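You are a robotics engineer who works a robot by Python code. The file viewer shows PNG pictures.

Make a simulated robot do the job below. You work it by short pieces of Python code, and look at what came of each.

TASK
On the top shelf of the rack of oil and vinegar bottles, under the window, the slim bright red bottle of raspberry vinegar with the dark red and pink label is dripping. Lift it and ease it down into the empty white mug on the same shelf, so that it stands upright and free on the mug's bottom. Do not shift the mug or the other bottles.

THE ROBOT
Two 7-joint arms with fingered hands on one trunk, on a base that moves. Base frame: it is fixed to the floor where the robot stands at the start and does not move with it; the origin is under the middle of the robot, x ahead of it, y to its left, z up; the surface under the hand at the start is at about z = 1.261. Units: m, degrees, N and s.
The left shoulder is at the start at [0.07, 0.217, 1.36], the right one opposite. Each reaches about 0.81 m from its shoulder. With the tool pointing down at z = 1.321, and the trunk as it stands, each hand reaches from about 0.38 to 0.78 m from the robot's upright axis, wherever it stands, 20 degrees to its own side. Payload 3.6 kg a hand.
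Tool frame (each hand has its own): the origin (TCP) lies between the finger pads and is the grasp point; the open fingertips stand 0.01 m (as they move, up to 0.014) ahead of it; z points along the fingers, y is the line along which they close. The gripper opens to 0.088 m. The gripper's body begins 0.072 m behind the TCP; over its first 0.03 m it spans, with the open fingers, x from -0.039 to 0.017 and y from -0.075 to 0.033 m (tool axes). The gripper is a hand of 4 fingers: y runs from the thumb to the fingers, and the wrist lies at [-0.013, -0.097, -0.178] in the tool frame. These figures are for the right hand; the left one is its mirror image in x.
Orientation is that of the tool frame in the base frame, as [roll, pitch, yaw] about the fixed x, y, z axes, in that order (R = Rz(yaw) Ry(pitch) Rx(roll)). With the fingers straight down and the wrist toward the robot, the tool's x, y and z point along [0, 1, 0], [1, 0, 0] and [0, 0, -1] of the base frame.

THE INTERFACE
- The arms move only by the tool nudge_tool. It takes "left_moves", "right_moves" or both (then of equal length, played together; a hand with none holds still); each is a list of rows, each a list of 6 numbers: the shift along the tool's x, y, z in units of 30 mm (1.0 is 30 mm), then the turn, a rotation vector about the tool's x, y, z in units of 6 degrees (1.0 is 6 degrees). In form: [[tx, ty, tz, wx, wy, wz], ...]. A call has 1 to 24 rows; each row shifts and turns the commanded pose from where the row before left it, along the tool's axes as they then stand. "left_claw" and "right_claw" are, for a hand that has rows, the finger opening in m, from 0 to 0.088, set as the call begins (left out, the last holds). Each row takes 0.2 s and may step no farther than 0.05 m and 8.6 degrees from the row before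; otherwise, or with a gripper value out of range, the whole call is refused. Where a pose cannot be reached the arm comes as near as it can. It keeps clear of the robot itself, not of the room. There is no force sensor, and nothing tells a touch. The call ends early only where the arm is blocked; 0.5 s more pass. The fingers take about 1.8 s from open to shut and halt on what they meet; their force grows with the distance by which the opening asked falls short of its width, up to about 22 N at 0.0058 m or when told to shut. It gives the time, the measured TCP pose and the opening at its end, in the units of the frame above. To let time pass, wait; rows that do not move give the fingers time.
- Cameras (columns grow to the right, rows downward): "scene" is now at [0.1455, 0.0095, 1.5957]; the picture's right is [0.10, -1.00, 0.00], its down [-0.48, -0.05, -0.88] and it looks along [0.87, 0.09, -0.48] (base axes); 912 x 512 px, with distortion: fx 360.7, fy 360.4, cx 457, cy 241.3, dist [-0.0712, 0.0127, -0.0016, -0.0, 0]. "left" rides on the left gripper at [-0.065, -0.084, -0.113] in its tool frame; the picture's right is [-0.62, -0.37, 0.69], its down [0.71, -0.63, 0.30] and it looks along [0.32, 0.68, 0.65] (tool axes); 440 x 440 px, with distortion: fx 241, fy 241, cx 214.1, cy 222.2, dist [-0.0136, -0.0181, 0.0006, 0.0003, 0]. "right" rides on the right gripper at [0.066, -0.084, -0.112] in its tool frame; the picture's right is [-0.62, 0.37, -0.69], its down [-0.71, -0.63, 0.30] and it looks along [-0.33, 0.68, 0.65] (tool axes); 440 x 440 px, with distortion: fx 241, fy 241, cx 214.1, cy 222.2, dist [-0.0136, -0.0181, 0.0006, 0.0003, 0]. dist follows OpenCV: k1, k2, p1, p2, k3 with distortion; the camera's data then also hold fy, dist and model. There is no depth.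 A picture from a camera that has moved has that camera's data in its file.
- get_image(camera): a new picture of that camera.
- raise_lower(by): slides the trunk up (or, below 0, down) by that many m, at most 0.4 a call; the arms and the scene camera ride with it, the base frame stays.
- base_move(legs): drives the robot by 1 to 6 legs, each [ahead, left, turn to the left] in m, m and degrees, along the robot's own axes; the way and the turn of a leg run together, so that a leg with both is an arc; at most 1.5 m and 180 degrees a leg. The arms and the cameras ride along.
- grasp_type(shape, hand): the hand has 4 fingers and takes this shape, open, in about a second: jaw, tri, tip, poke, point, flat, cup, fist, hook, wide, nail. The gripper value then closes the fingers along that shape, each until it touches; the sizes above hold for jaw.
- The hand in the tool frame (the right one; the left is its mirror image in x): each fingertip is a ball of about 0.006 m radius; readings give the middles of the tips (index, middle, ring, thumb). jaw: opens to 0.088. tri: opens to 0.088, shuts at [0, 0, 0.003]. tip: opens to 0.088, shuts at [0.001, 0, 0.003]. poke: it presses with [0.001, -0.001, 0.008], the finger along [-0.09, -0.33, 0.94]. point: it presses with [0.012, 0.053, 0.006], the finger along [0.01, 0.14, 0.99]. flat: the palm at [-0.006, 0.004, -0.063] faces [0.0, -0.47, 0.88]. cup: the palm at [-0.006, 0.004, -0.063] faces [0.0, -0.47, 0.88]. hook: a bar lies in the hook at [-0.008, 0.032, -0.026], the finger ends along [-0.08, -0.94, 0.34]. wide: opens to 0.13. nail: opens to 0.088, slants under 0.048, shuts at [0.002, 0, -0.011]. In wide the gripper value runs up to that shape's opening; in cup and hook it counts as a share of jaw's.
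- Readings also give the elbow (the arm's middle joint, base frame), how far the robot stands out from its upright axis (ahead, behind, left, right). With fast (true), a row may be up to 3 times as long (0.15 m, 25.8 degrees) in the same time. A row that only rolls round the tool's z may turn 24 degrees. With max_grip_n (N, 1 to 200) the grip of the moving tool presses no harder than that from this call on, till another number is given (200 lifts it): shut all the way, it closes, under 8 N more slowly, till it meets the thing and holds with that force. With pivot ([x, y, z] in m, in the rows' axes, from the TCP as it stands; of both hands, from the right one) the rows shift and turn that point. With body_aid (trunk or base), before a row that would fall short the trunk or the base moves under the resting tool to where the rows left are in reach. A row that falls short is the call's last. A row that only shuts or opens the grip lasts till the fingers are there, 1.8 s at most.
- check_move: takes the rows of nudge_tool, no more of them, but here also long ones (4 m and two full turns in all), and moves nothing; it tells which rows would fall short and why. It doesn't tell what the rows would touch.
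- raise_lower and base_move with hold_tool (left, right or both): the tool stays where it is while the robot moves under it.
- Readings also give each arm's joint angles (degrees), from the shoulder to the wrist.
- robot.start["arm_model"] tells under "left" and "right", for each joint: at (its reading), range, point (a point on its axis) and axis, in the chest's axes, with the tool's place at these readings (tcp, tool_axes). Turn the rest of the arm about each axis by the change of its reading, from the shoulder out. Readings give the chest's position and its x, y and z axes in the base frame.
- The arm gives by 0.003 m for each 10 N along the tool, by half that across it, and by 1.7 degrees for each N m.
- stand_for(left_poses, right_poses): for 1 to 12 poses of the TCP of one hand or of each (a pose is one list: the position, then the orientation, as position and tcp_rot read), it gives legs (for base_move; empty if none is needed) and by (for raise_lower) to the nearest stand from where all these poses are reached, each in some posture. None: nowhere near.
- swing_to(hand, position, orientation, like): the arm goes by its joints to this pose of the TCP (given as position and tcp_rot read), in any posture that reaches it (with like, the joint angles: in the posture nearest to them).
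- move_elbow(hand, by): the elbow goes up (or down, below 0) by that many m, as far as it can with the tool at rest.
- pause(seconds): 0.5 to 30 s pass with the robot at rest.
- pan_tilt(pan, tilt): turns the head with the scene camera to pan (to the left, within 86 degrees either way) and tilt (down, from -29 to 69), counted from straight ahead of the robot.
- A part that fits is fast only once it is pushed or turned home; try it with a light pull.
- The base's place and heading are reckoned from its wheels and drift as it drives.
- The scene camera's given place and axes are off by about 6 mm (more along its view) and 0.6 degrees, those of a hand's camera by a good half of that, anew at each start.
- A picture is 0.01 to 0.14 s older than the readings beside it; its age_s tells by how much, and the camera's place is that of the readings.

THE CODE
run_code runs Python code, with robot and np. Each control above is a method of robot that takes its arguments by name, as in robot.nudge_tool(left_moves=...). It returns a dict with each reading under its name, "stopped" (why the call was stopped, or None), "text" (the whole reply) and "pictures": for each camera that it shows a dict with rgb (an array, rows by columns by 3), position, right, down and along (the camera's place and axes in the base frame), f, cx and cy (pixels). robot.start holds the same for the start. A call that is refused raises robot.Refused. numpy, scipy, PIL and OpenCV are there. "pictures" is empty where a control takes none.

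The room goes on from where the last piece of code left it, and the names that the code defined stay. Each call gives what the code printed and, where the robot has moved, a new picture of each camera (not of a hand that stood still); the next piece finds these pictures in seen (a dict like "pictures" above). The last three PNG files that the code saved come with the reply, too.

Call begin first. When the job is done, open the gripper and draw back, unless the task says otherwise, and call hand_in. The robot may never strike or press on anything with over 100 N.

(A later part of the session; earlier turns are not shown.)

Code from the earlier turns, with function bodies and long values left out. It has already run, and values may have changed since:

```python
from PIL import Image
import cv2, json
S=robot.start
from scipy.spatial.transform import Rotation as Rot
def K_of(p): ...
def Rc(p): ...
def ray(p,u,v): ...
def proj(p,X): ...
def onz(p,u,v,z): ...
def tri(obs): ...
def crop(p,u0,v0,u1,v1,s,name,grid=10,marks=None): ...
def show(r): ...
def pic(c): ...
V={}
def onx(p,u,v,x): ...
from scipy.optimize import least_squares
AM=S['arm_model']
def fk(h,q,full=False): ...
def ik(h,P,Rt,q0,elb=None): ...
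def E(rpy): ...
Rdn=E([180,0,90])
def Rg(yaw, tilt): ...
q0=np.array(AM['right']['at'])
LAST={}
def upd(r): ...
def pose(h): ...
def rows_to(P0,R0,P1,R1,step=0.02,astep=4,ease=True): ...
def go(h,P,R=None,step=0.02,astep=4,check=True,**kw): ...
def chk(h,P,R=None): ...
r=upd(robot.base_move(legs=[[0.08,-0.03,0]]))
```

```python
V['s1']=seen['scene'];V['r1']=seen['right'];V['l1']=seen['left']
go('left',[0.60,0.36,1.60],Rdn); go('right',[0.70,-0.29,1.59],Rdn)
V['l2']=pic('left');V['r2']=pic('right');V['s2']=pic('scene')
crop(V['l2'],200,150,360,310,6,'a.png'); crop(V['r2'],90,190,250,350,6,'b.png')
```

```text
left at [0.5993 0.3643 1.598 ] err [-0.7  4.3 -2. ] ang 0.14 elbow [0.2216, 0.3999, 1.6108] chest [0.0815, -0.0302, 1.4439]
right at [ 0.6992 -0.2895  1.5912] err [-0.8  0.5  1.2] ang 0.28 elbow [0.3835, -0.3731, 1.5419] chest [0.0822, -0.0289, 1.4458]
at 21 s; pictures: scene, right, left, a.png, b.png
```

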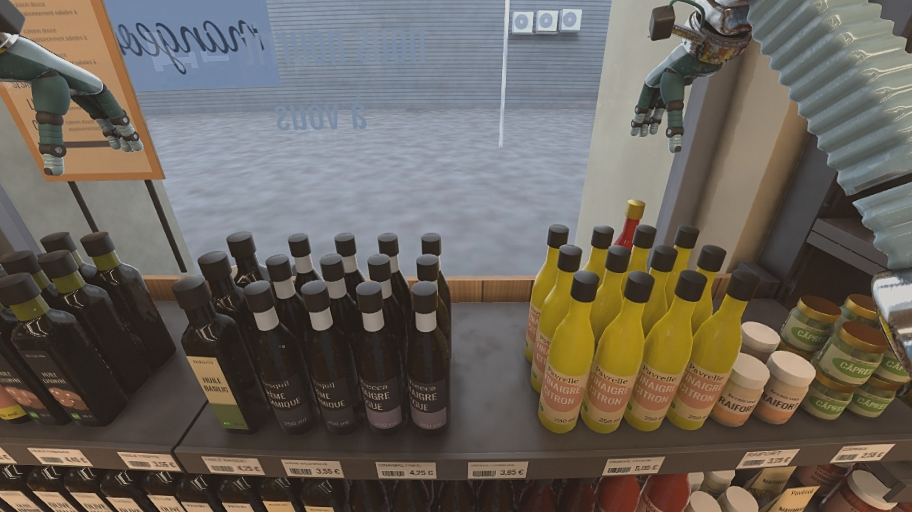

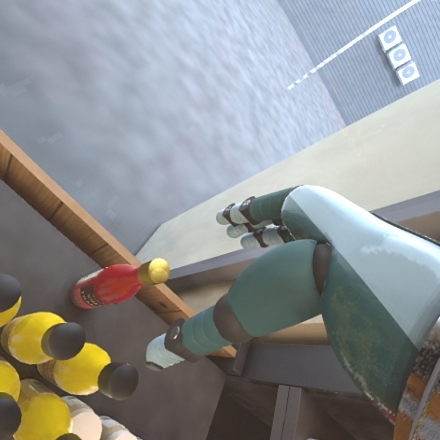

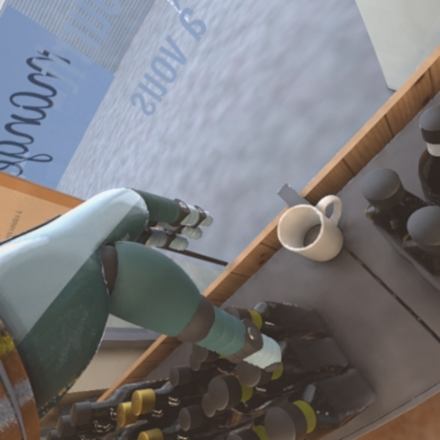

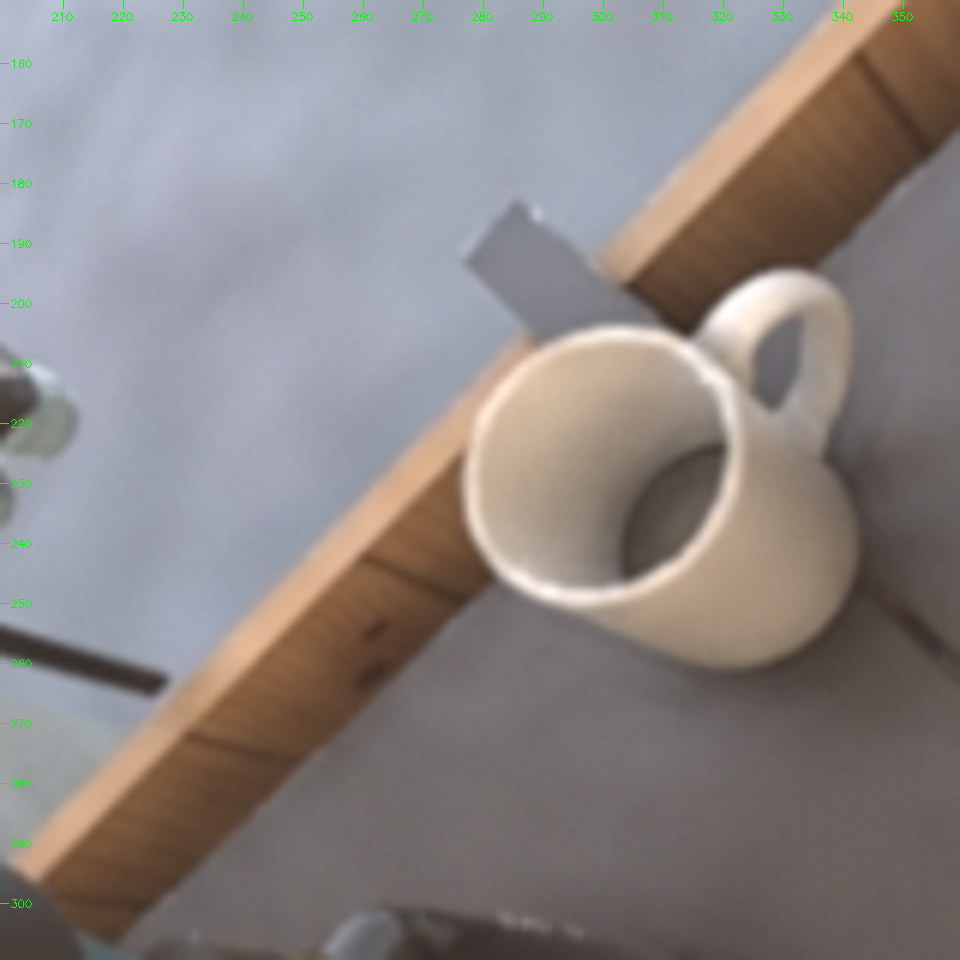

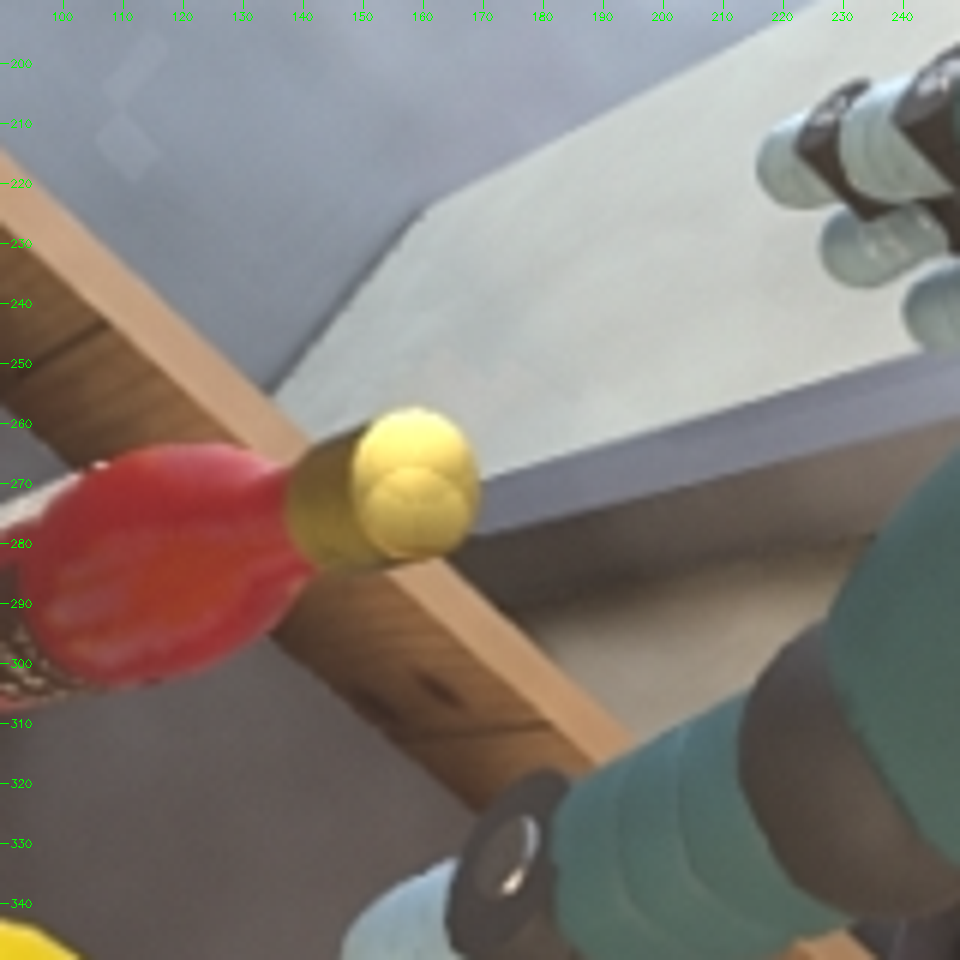

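```python
print(tri([(V['r2'],159,269.5),(V['r1'],201,286),(V['s2'],637,201)]))
go('left',[0.68,0.34,1.57],Rdn); go('right',[0.66,-0.32,1.56],Rdn)
V['l3']=pic('left');V['r3']=pic('right')
go('left',[0.56,0.40,1.60],Rdn); go('right',[0.74,-0.31,1.54],Rdn)
V['l4']=pic('left');V['r4']=pic('right')
Image.fromarray(np.hstack([V['l3']['rgb'],V['r3']['rgb']])).resize((1760,880),Image.BICUBIC).save('a.png')
```

```text
(array([ 0.7335, -0.306 ,  1.484 ]), array([0.0004, 0.0004, 0.0008]))
left at [0.6776 0.3367 1.5683] err [-2.4 -3.3 -1.7] ang 0.14 elbow [0.2835, 0.3619, 1.6175] chest [0.0802, -0.0301, 1.4449]
right at [ 0.6614 -0.3209  1.5574] err [ 1.4 -0.9 -2.6] ang 0.58 elbow [0.3572, -0.4268, 1.505] chest [0.0804, -0.0301, 1.4449]
left at [0.5593 0.4004 1.5997] err [-0.7  0.4 -0.3] ang 0.44 elbow [0.1991, 0.4201, 1.5867] chest [0.0805, -0.0305, 1.4449]
right at [ 0.7387 -0.3092  1.5415] err [-1.3  0.8  1.5] ang 0.37 elbow [0.3857, -0.371, 1.5227] chest [0.0803, -0.0302, 1.4449]
at 29 s; pictures: scene, right, left, a.png
```

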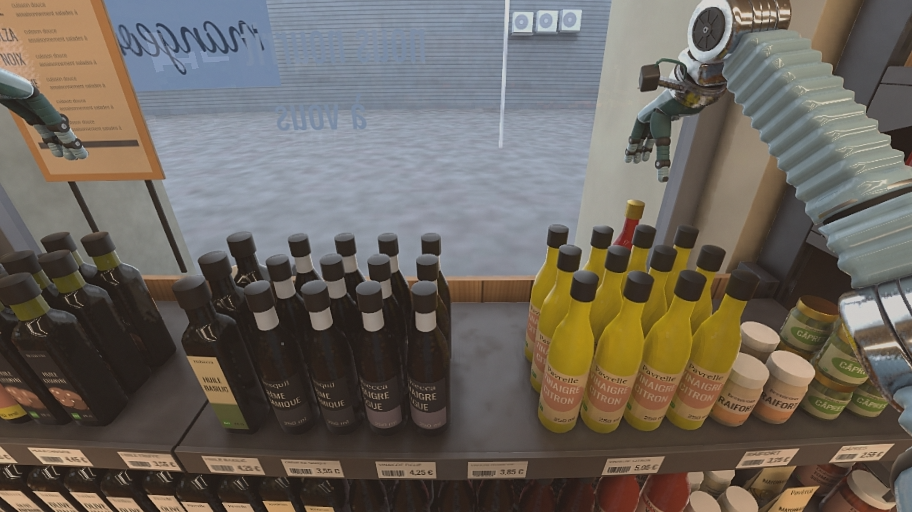

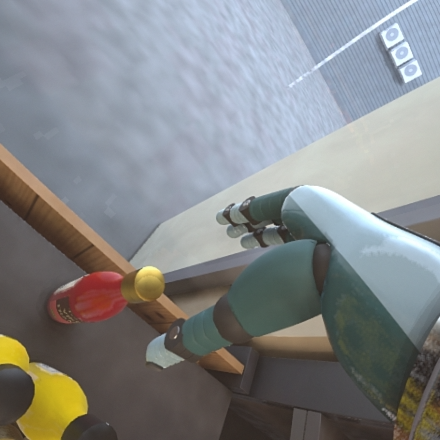

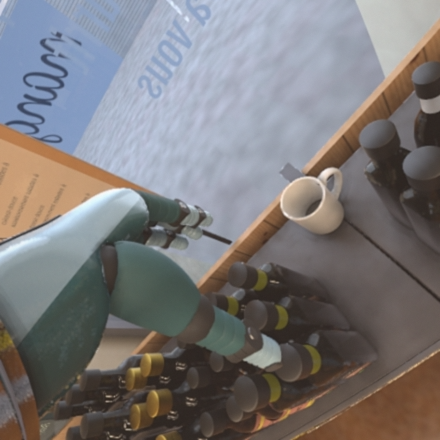

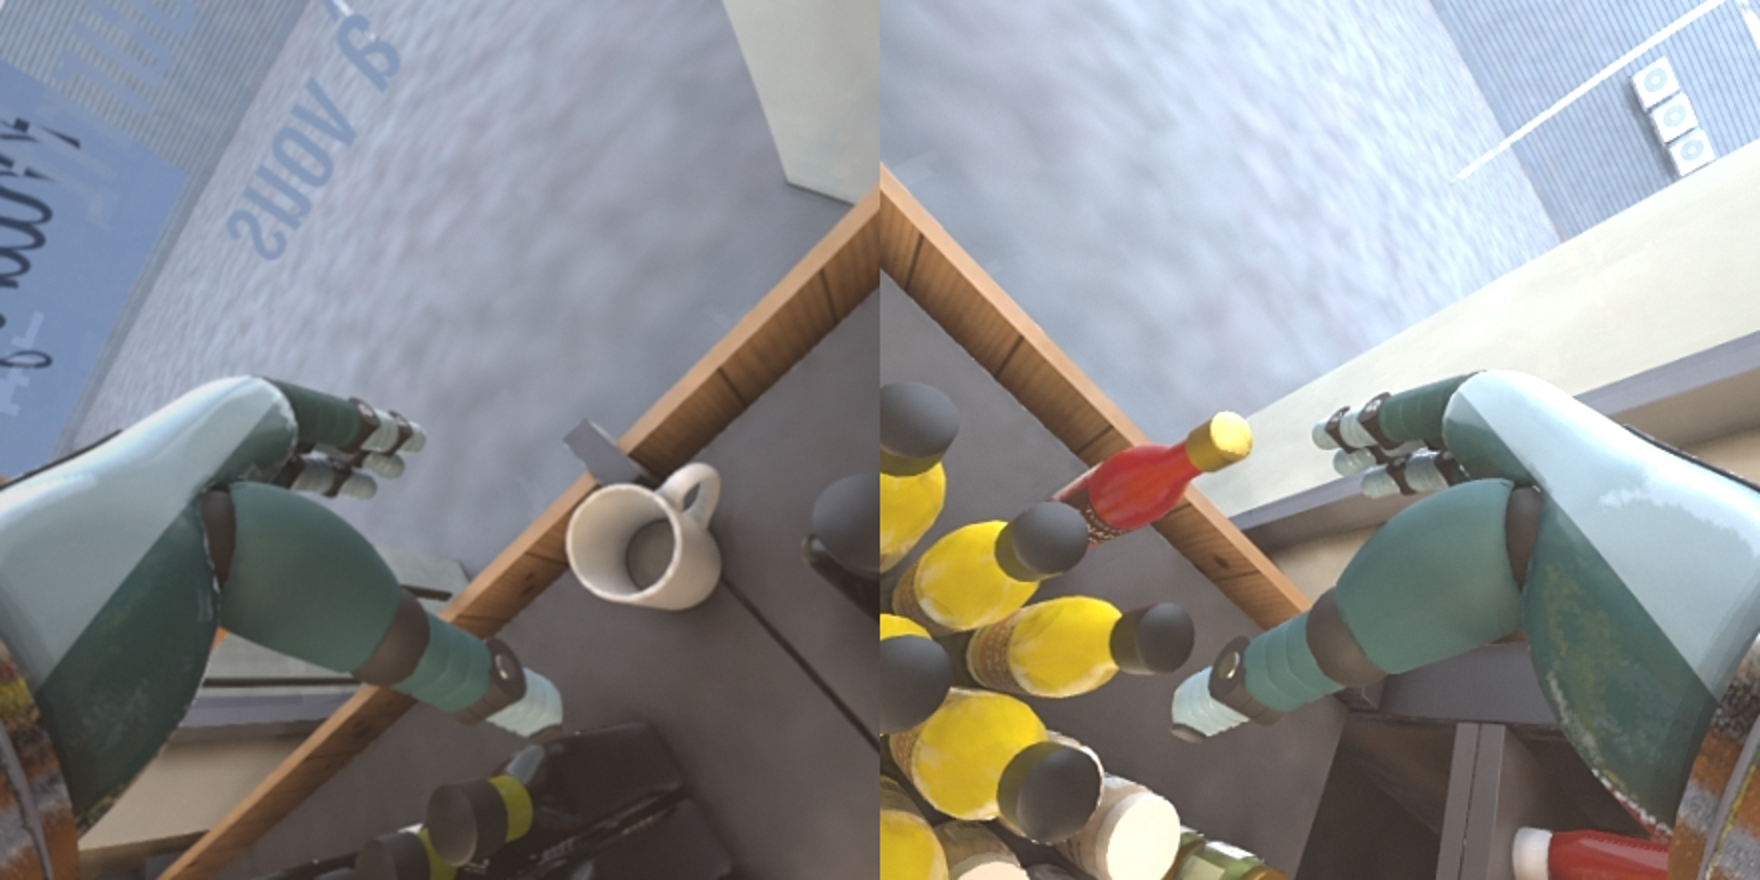

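```python
crop(V['r4'],35,245,185,345,7,'a.png'); crop(V['r3'],80,190,200,290,8,'b.png'); crop(V['r2'],60,240,185,325,8,'c.png')
print(tri([(V['r2'],159,269.5),(V['r3'],175.5,216.5),(V['r4'],149.5,282.5)]))
print(LAST['right_fingertips'])
```

```text
(array([ 0.7293, -0.3037,  1.4915]), array([0.0002, 0.0001, 0.0004]))
[[0.0052, 0.049, 0.0024], [-0.0085, 0.0496, 0.0031], [-0.0239, 0.0502, 0.0002], [0.0001, -0.0501, 0.0012]]
at 29 s; pictures: a.png, b.png, c.png
```

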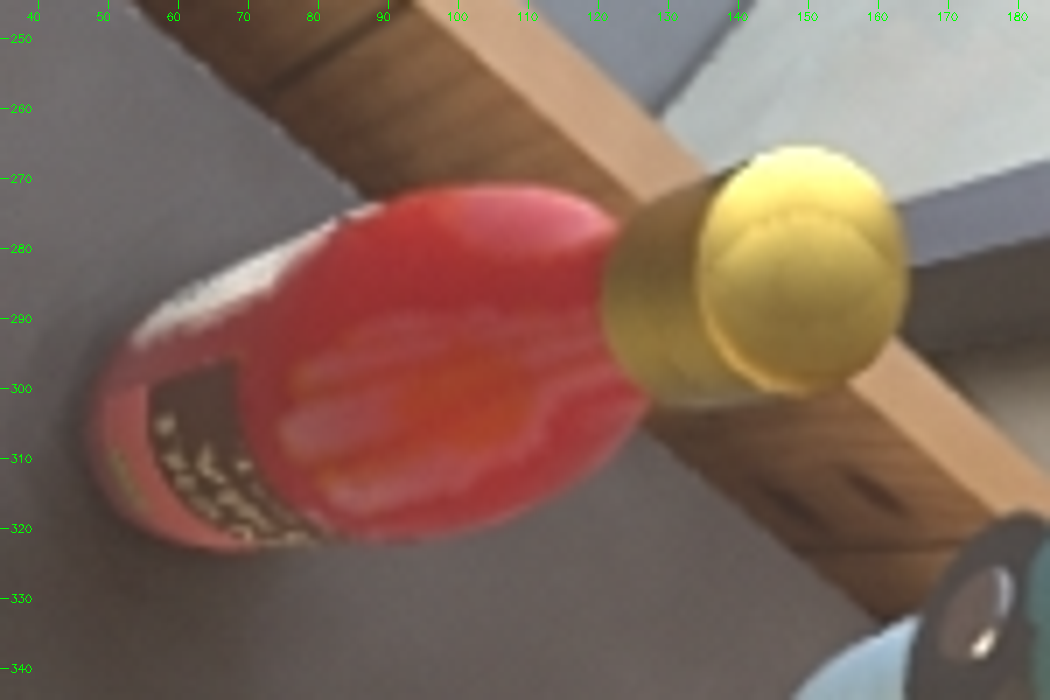

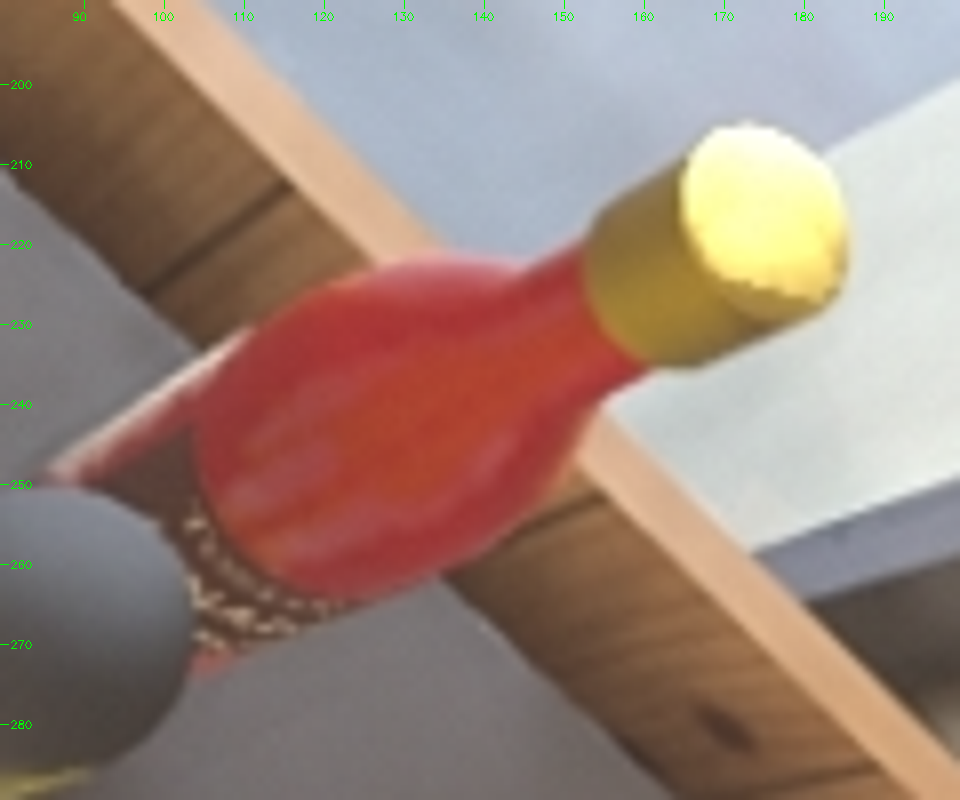

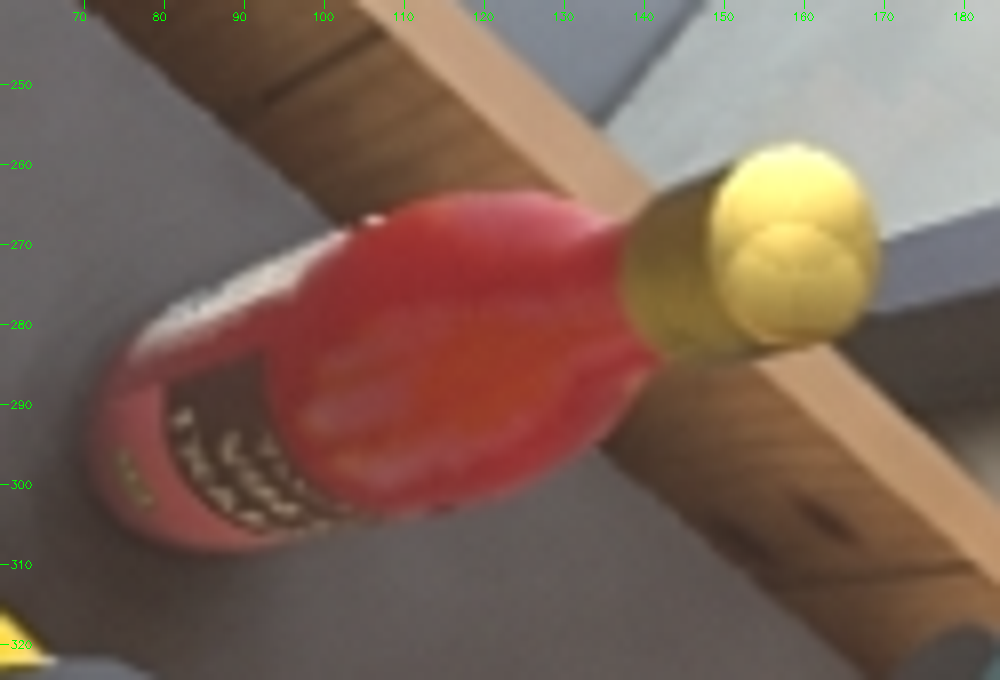

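```python
def circ(c,r,n=48):
    a=np.linspace(0,2*np.pi,n,endpoint=False); return np.array(c)+np.stack([r*np.cos(a),r*np.sin(a),0*a],1)
def fitcirc(obs,x0,fixz=None):
    def f(x):
        e=[]
        z=x[2] if fixz is None else fixz
        for p,pts in obs:
            for u,v in pts:
                X=onz(p,u,v,z); e.append((np.hypot(X[0]-x[0],X[1]-x[1])-x[3])*1000)
        return e
    s=least_squares(f,x0); return s.x,np.std(s.fun)
def cp(pts,u0,v0,s): return [(u0+x/s-.5,v0+y/s-.5) for x,y in pts]
cap=[(V['r4'],cp([(803,145),(698,275),(907,270),(805,397),(725,185),(880,182),(730,360),(880,355)],35,245,7)),
     (V['r3'],cp([(745,122),(681,195),(849,240),(795,312),(812,150),(712,275)],80,190,8)),
     (V['r2'],cp([(793,143),(712,245),(879,250),(795,347),(735,172),(857,175)],60,240,8))]
print('cap',fitcirc(cap,[0.73,-0.304,1.49,0.013]))
base=[(V['r4'],cp([(86,430),(100,490),(160,537),(100,375)],35,245,7)),(V['r2'],cp([(86,440),(105,500),(160,542),(105,385)],60,240,8))]
print('base',fitcirc(base,[0.73,-0.304,1.263,0.025],1.263))
# mug rim: bright ridge
def rimpts(p,c,r,n=40,span=4):
    g=cv2.GaussianBlur(p['rgb'].astype(np.float32).mean(2),(0,0),0.6)
    from scipy.ndimage import map_coordinates
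    C=proj(p,c)[0];out=[]
    for q in proj(p,circ(c,r,n)):
        d=(q-C)/np.linalg.norm(q-C);t=np.linspace(-span,span,81);xy=q+t[:,None]*d
        val=map_coordinates(g,[xy[:,1],xy[:,0]],order=3);k=val.argmax()
        if 2<k<78: out.append(xy[k])
    return out
c,_=tri([(V['l2'],300,227),(V['l3'],312,271),(V['l4'],302,197)]);print(c,_)
x=np.r_[c,0.036]
for it in range(2):
    ob=[(V[k],rimpts(V[k],x[:3],x[3],span=4-it*2)) for k in ('l2','l3','l4')]
    x,e=fitcirc(ob,x);print('rim',x,e)
MUG=x
crop(V['l3'],265,200,385,320,8,'a.png',marks=np.vstack([proj(V['l3'],circ(x[:3],x[3])),proj(V['l3'],circ([x[0],x[1],1.261],x[3]+0.002)),proj(V['l3'],circ([x[0],x[1],1.268],x[3]-0.003))]))
```

```text
cap (array([ 0.7293, -0.3041,  1.4916,  0.0125]), np.float64(0.39385973759750625))
base (array([ 0.7313, -0.3051,  1.263 ,  0.0229]), np.float64(0.4170951077605486))
[0.7198 0.3419 1.3666] [0.0004 0.0011 0.001 ]
rim [0.7255 0.3442 1.3599 0.0373] 0.5536137236300805
rim [0.7255 0.3442 1.36   0.0373] 0.5579427696421921
at 29 s; pictures: a.png
```

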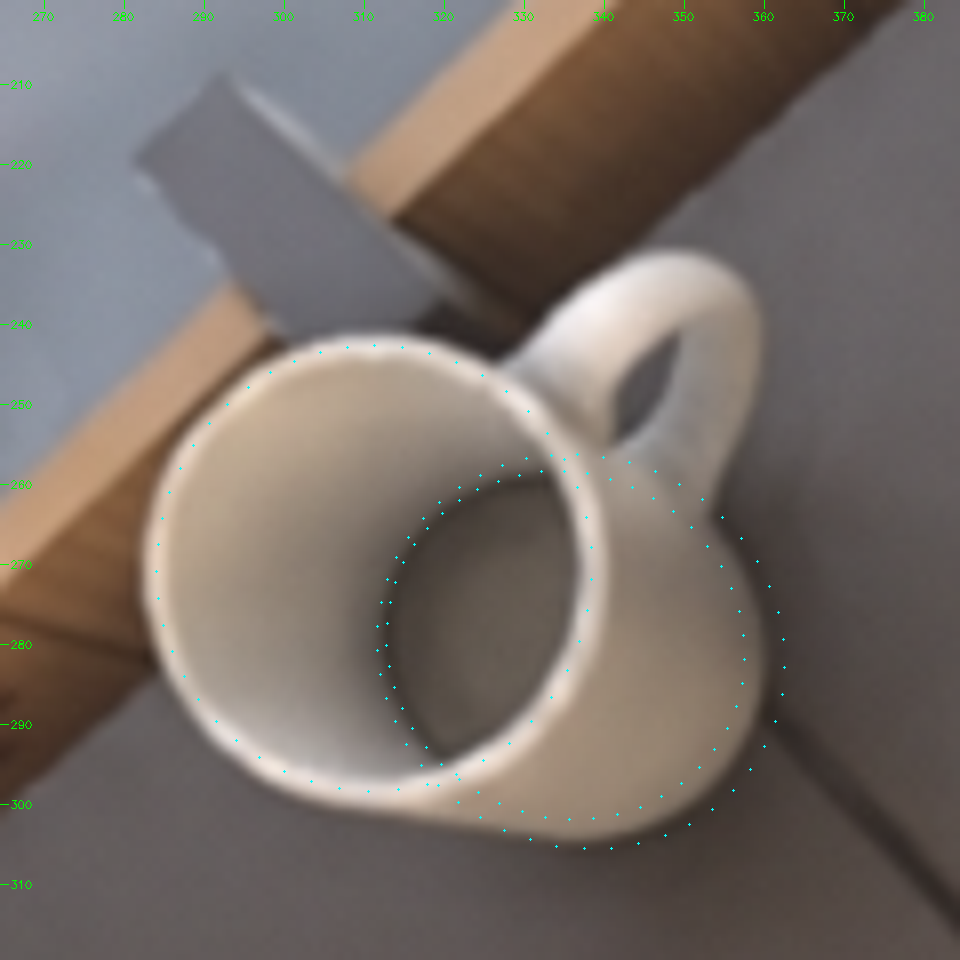

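```python
Z=[[0.]*6]
def claw(h,w,n=1,**kw):
    r=upd(robot.nudge_tool(**{h+'_moves':Z*n,h+'_claw':w},**kw)); print(h,'width',r[h+'_grip_width'],r[h+'_fingertips'],r[h+'_position'],r['stopped']); return r
def tips(h):
    P,R=pose(h); return P+np.array(LAST[h+'_fingertips'])@R.T
def tipmarks(p,h,rad=0.006):
    out=[]
    for t in tips(h):
        d=t-p['position'];d/=np.linalg.norm(d);a=np.cross(d,[0,0,1.]);a/=np.linalg.norm(a);b=np.cross(d,a)
        an=np.linspace(0,6.283,24,endpoint=False); out.append(proj(p,t+rad*(np.outer(np.cos(an),a)+np.outer(np.sin(an),b))))
    return np.vstack(out)
claw('right',0.025); p=pic('right');V['jaw25']=p; crop(p,110,190,310,370,5,'a.png',marks=tipmarks(p,'right'))
claw('right',0.088)
r=upd(robot.grasp_type(shape='tri',hand='right')); print(r['right_fingertips'])
claw('right',0.025); p=pic('right');V['tri25']=p; crop(p,110,190,310,370,5,'b.png',marks=tipmarks(p,'right'))
p=pic('scene'); crop(p,590,90,730,250,6,'c.png',marks=tipmarks(p,'right'))
```

```text
right width 0.0239 [[0.0053, 0.0188, 0.0036], [-0.0096, 0.0181, 0.0027], [-0.0231, 0.0187, -0.0004], [0.0, -0.0187, 0.0032]] [0.739, -0.3091, 1.5412] None
right width 0.0819 [[0.0056, 0.0479, 0.0024], [-0.0081, 0.0486, 0.0039], [-0.0226, 0.0498, 0.0006], [0.0002, -0.05, 0.0011]] [0.7389, -0.3092, 1.5412] None
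[[0.0065, 0.049, 0.0017], [-0.0072, 0.0499, 0.0043], [-0.0208, -0.0055, -0.0436], [0.0002, -0.05, 0.0011]]
right width 0.0249 [[0.0068, 0.0185, 0.0038], [-0.0074, 0.0191, 0.0034], [-0.0214, -0.0061, -0.0471], [-0.0004, -0.0196, 0.0034]] [0.7389, -0.3092, 1.5412] None
at 39 s; pictures: scene, right, a.png, b.png, c.png
```

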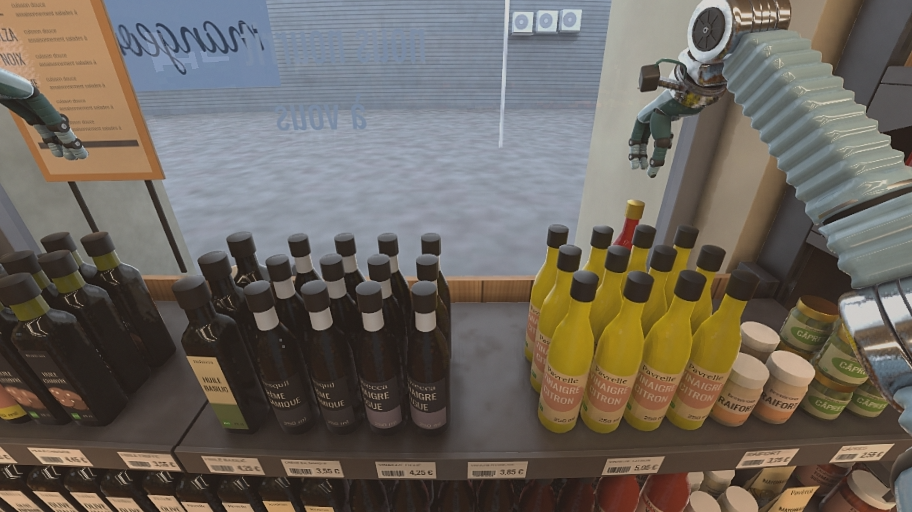

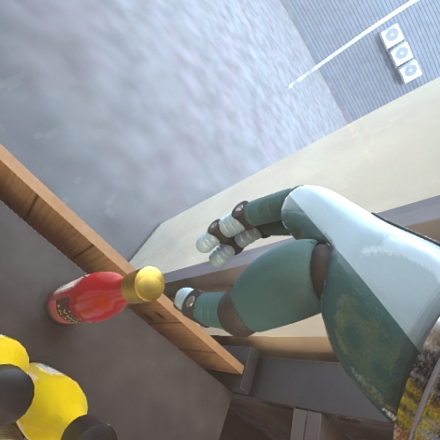

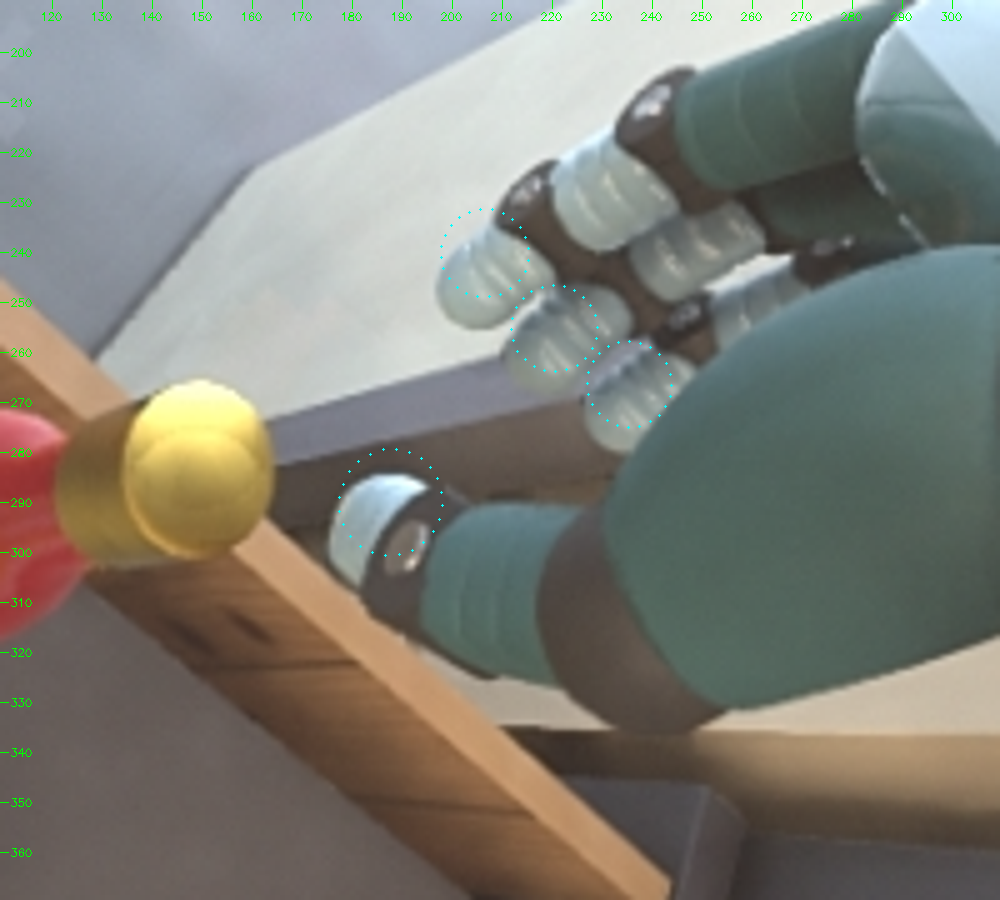

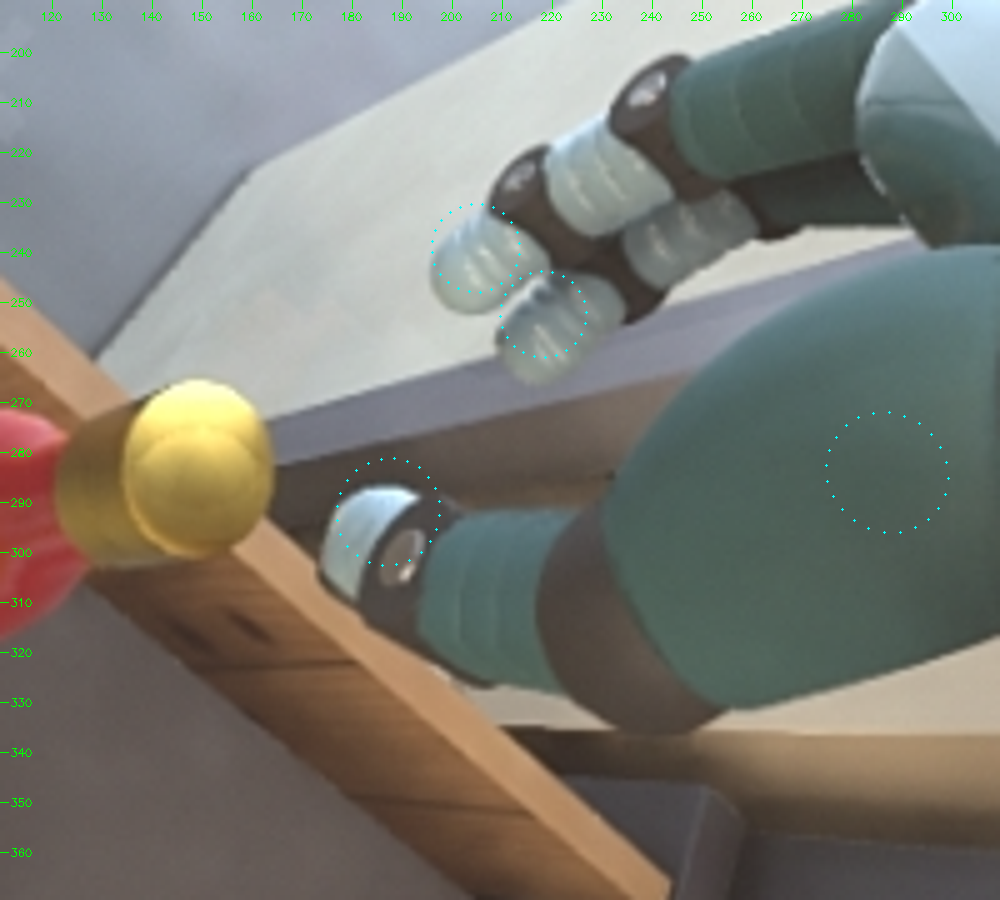

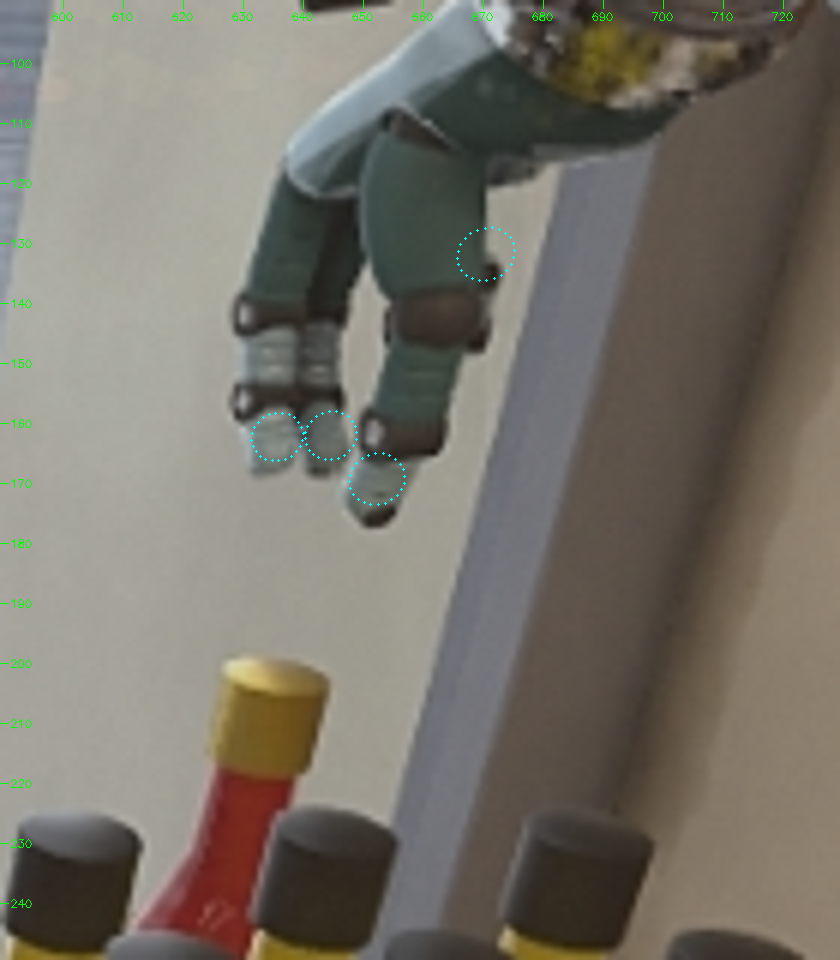

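```python
def cor(p,du,dv):
    q=dict(p);q['cx']=p['cx']+du;q['cy']=p['cy']+dv;return q
def cort(p,du,dv,dist=0.165):
    q=dict(p);q['position']=p['position']-dist/p['f']*(du*p['right']+dv*p['down']);return q
sS=cor(p,-1,2)
for nm,c in (('rot',cor),('trans',cort)):
    print(nm,fitcirc([(c(a,-0.8,5.3),b) for a,b in cap],[0.73,-0.304,1.49,0.013]),fitcirc([(c(a,-0.8,5.3),b) for a,b in base],[0.73,-0.304,1.263,0.025],1.262))
    print(tri([(c(V['r4'],-0.8,5.3),149.5,283),(sS,635.5,201.7)]))
claw('right',0.062,3)
go('right',[0.732,-0.302,1.505],Rdn,step=0.01)
p=pic('right');V['r5']=p; crop(p,110,190,310,370,5,'a.png',marks=tipmarks(cor(p,-0.8,5.3),'right'))
p=pic('scene');V['s5']=p; crop(p,590,110,730,270,6,'b.png',marks=tipmarks(cor(p,-1,2),'right'))
```

```text
rot (array([ 0.7311, -0.3004,  1.4958,  0.0125]), np.float64(0.5331163792096478)) (array([ 0.7374, -0.3007,  1.263 ,  0.0228]), np.float64(0.5516063304475957))
(array([ 0.7355, -0.3051,  1.4853]), array([0.0004, 0.0004]))
trans (array([ 0.7318, -0.3018,  1.4931,  0.0125]), np.float64(0.396725841422279)) (array([ 0.7343, -0.3032,  1.263 ,  0.023 ]), np.float64(0.45712407948256056))
(array([ 0.7351, -0.3051,  1.4854]), array([0.0002, 0.0002]))
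right width 0.0637 [[0.0074, 0.0355, 0.0042], [-0.0073, 0.036, 0.0025], [-0.0214, -0.0061, -0.0471], [0.0003, -0.0387, 0.003]] [0.7389, -0.3092, 1.5412] None
right at [ 0.7334 -0.3009  1.5045] err [ 1.4  1.1 -0.5] ang 0.37 elbow [0.3842, -0.3913, 1.4918] chest [0.0805, -0.0304, 1.4449]
at 42 s; pictures: scene, right, a.png, b.png
```

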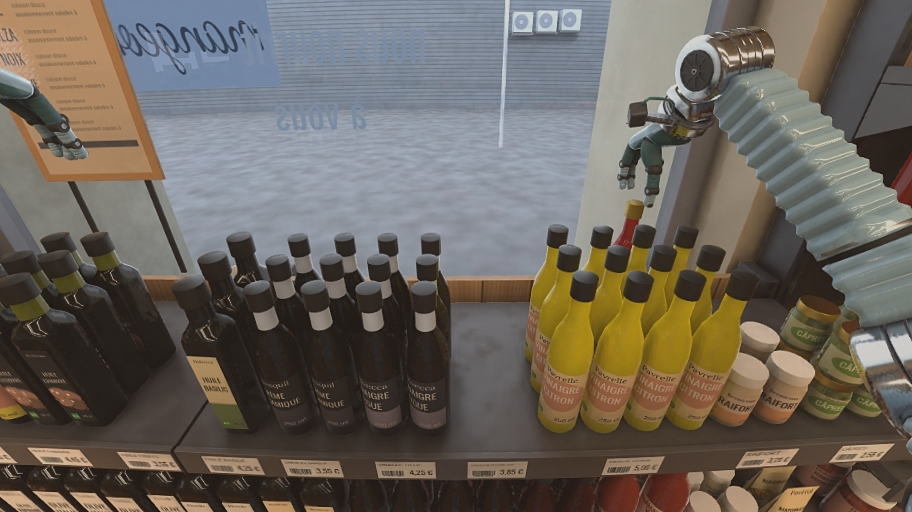

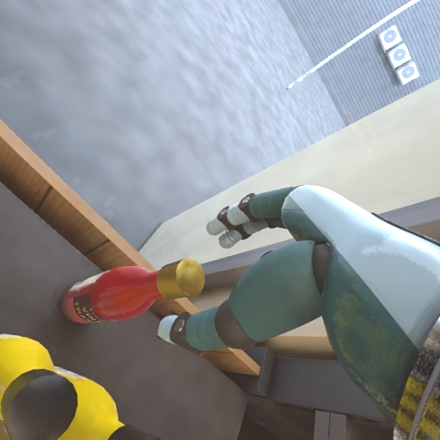

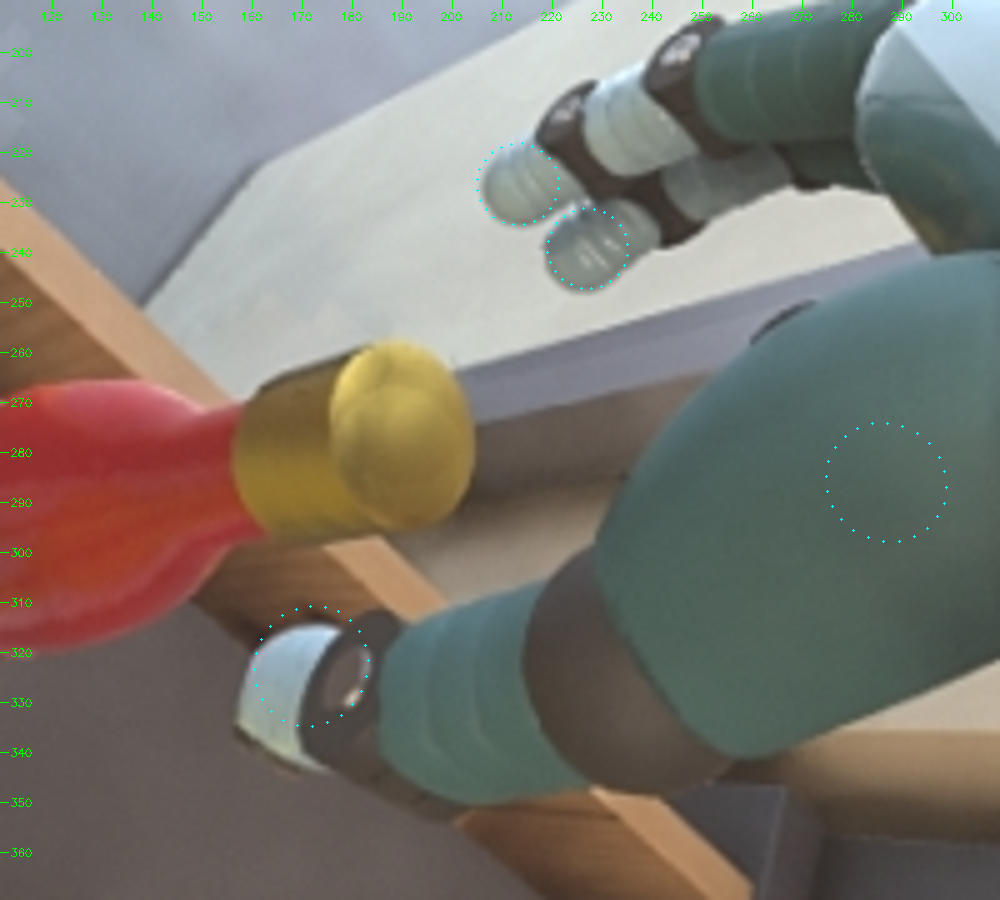

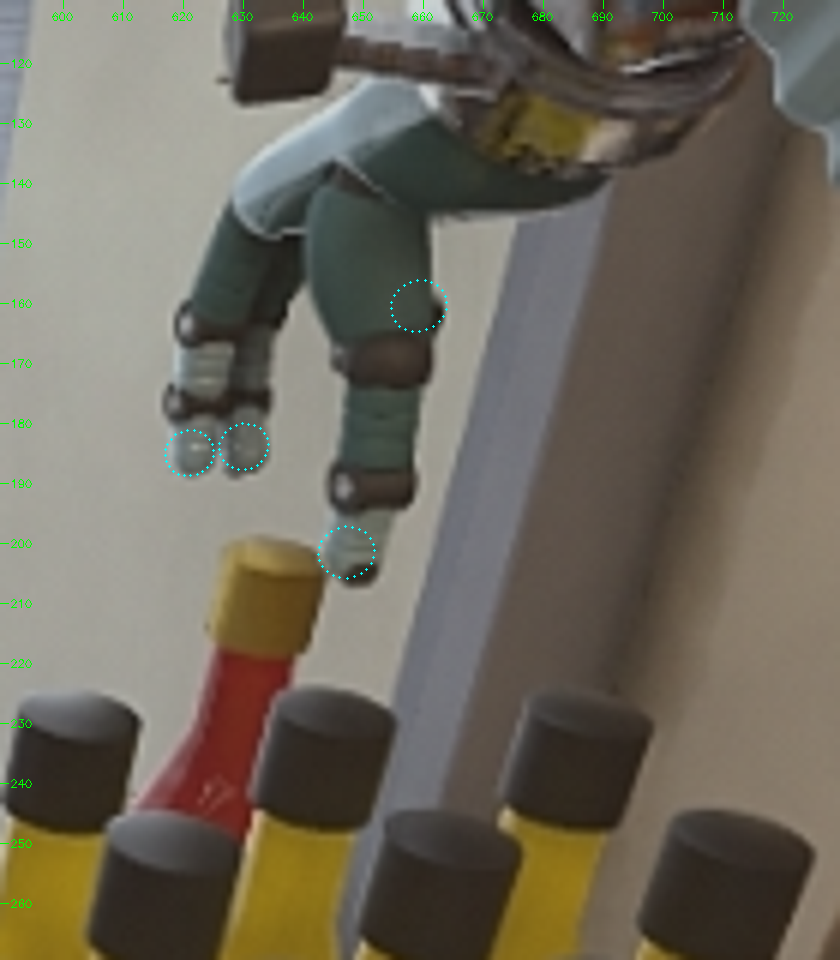

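```python
X,e=tri([(cort(V['r5'],-0.8,5.3),190.2,276.5),(cor(V['s5'],-1.3,2.2),635.3,201.7)]);print(X,e)
go('right',[0.7345,-0.3045,1.473],Rdn,step=0.008)
p=pic('right');V['r6']=p; P,R=pose('right')
crop(p,110,190,310,370,5,'a.png',marks=np.vstack([tipmarks(cort(p,-0.8,5.3),'right'),proj(cort(p,-0.8,5.3),circ([P[0],P[1],1.486],0.0125))]))
p=pic('scene');V['s6']=p; crop(p,590,110,730,270,6,'b.png',marks=tipmarks(cor(p,-1,2),'right'))
```

```text
[ 0.7335 -0.3047  1.4863] [0.0001 0.0001]
right at [ 0.735  -0.3062  1.474 ] err [ 0.5 -1.7  1. ] ang 0.37 elbow [0.378, -0.4051, 1.4753] chest [0.0803, -0.0304, 1.4447]
at 44 s; pictures: scene, right, a.png, b.png
```

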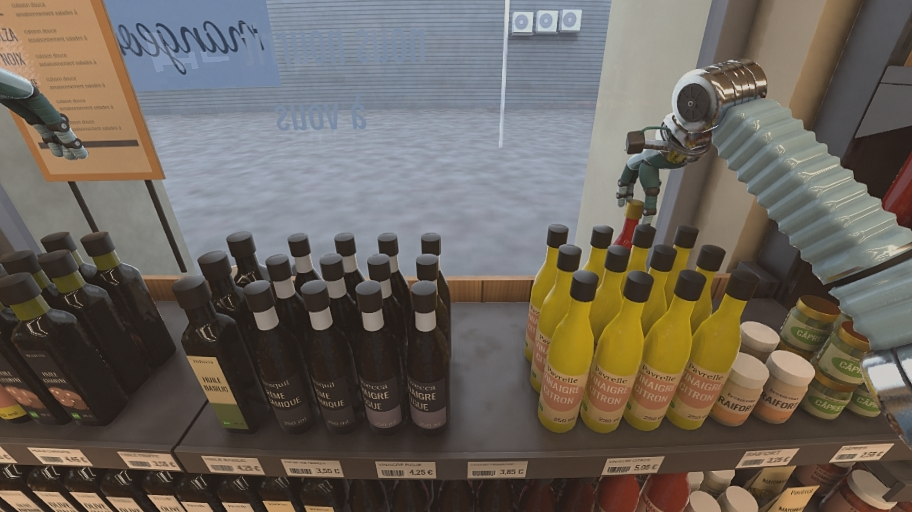

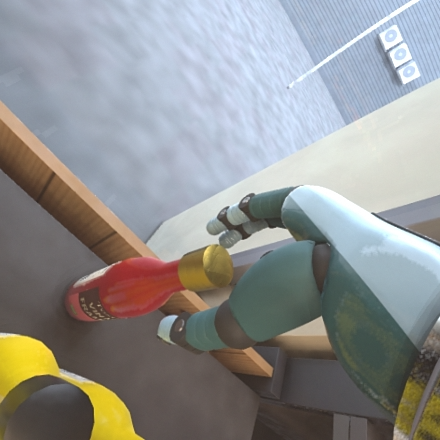

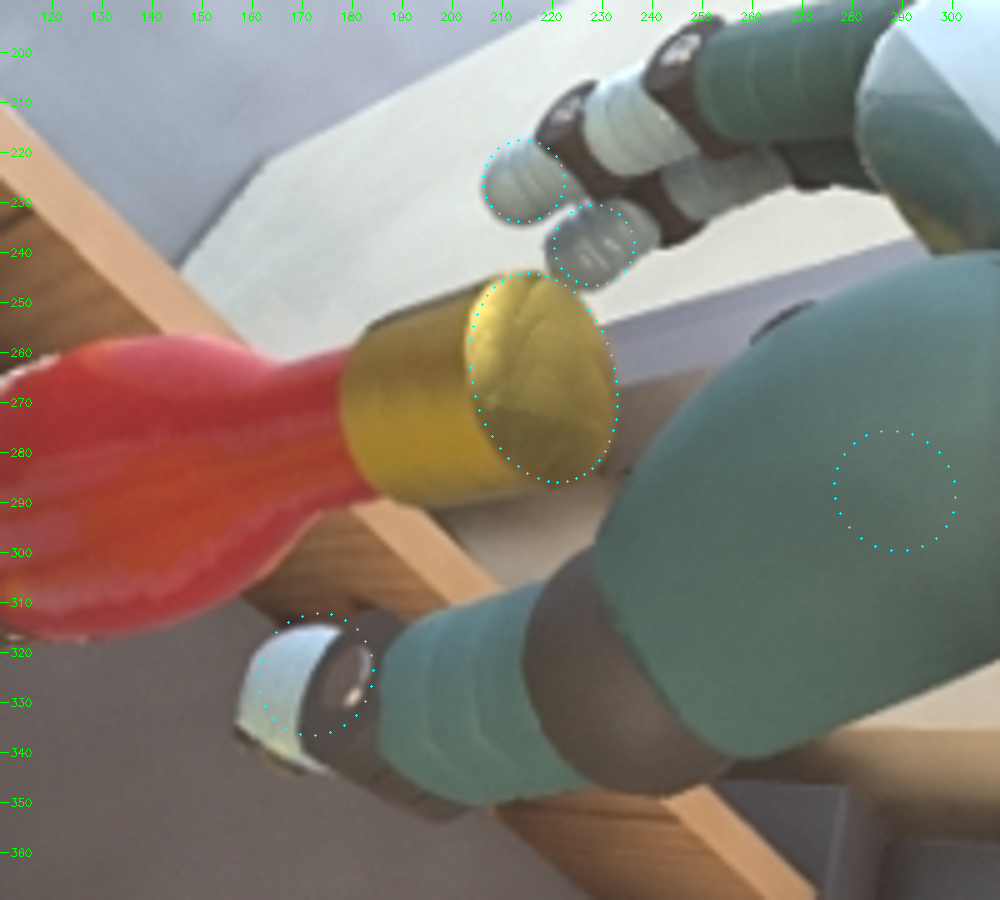

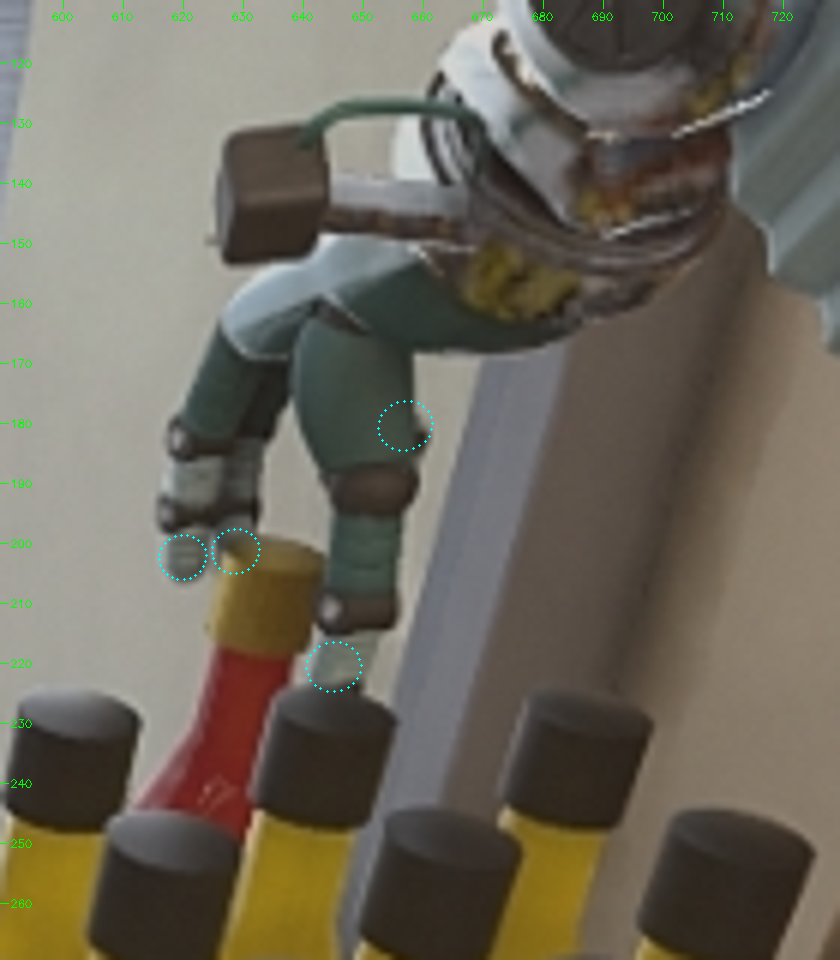

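```python
claw('right',0.036,2)
claw('right',0.0,1,max_grip_n=5)
claw('right',0.0,3,max_grip_n=20)
p=pic('right');V['r7']=p; P,R=pose('right'); PG,RG=P.copy(),R.copy(); print(PG,LAST['right_tcp_rot'])
crop(p,50,190,290,370,4,'a.png',grid=20,marks=np.vstack([tipmarks(cort(p,-0.8,5.3),'right'),proj(cort(p,-0.8,5.3),circ([P[0],P[1],1.486],0.0125))]))
p=pic('scene');V['s7']=p; crop(p,590,110,730,270,6,'b.png')
chk('right',PG+[0,0,0.15])
```

```text
right width 0.0351 [[0.0071, 0.0235, 0.0033], [-0.0074, 0.0243, 0.0035], [-0.0214, -0.0061, -0.0471], [0.0002, -0.0238, 0.0027]] [0.7352, -0.3063, 1.4739] None
right width 0.0186 [[0.0069, 0.0143, 0.0033], [-0.007, 0.0152, 0.003], [-0.0206, -0.0058, -0.0504], [-0.0005, -0.0173, 0.0021]] [0.7348, -0.3066, 1.4735] None
right width 0.015 [[0.0074, 0.0124, 0.0048], [-0.007, 0.0152, 0.003], [-0.0207, -0.0029, -0.054], [0.0014, -0.0147, 0.0022]] [0.7348, -0.3066, 1.4734] None
[ 0.7348 -0.3066  1.4734] [179.7, 0.3, 89.9]
right hand would fall short: row 4 (row 4: the arm is stretched; short by 0.009 m and 0.0 degrees; no clear posture reaches the last pose from here; it does with the base 0.1 m ahead and 0.0 to the left; it does with the tool turned by [0.0, -15.0, 0.0] degrees about the base axes; with body_aid the robot looks for a place from which the rows are in reach)
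right fingertips at the last pose, as now bent (base frame): [[0.749, -0.299, 1.619], [0.751, -0.313, 1.62], [0.733, -0.327, 1.678], [0.721, -0.306, 1.621]]
at 48 s; pictures: scene, right, a.png, b.png
```

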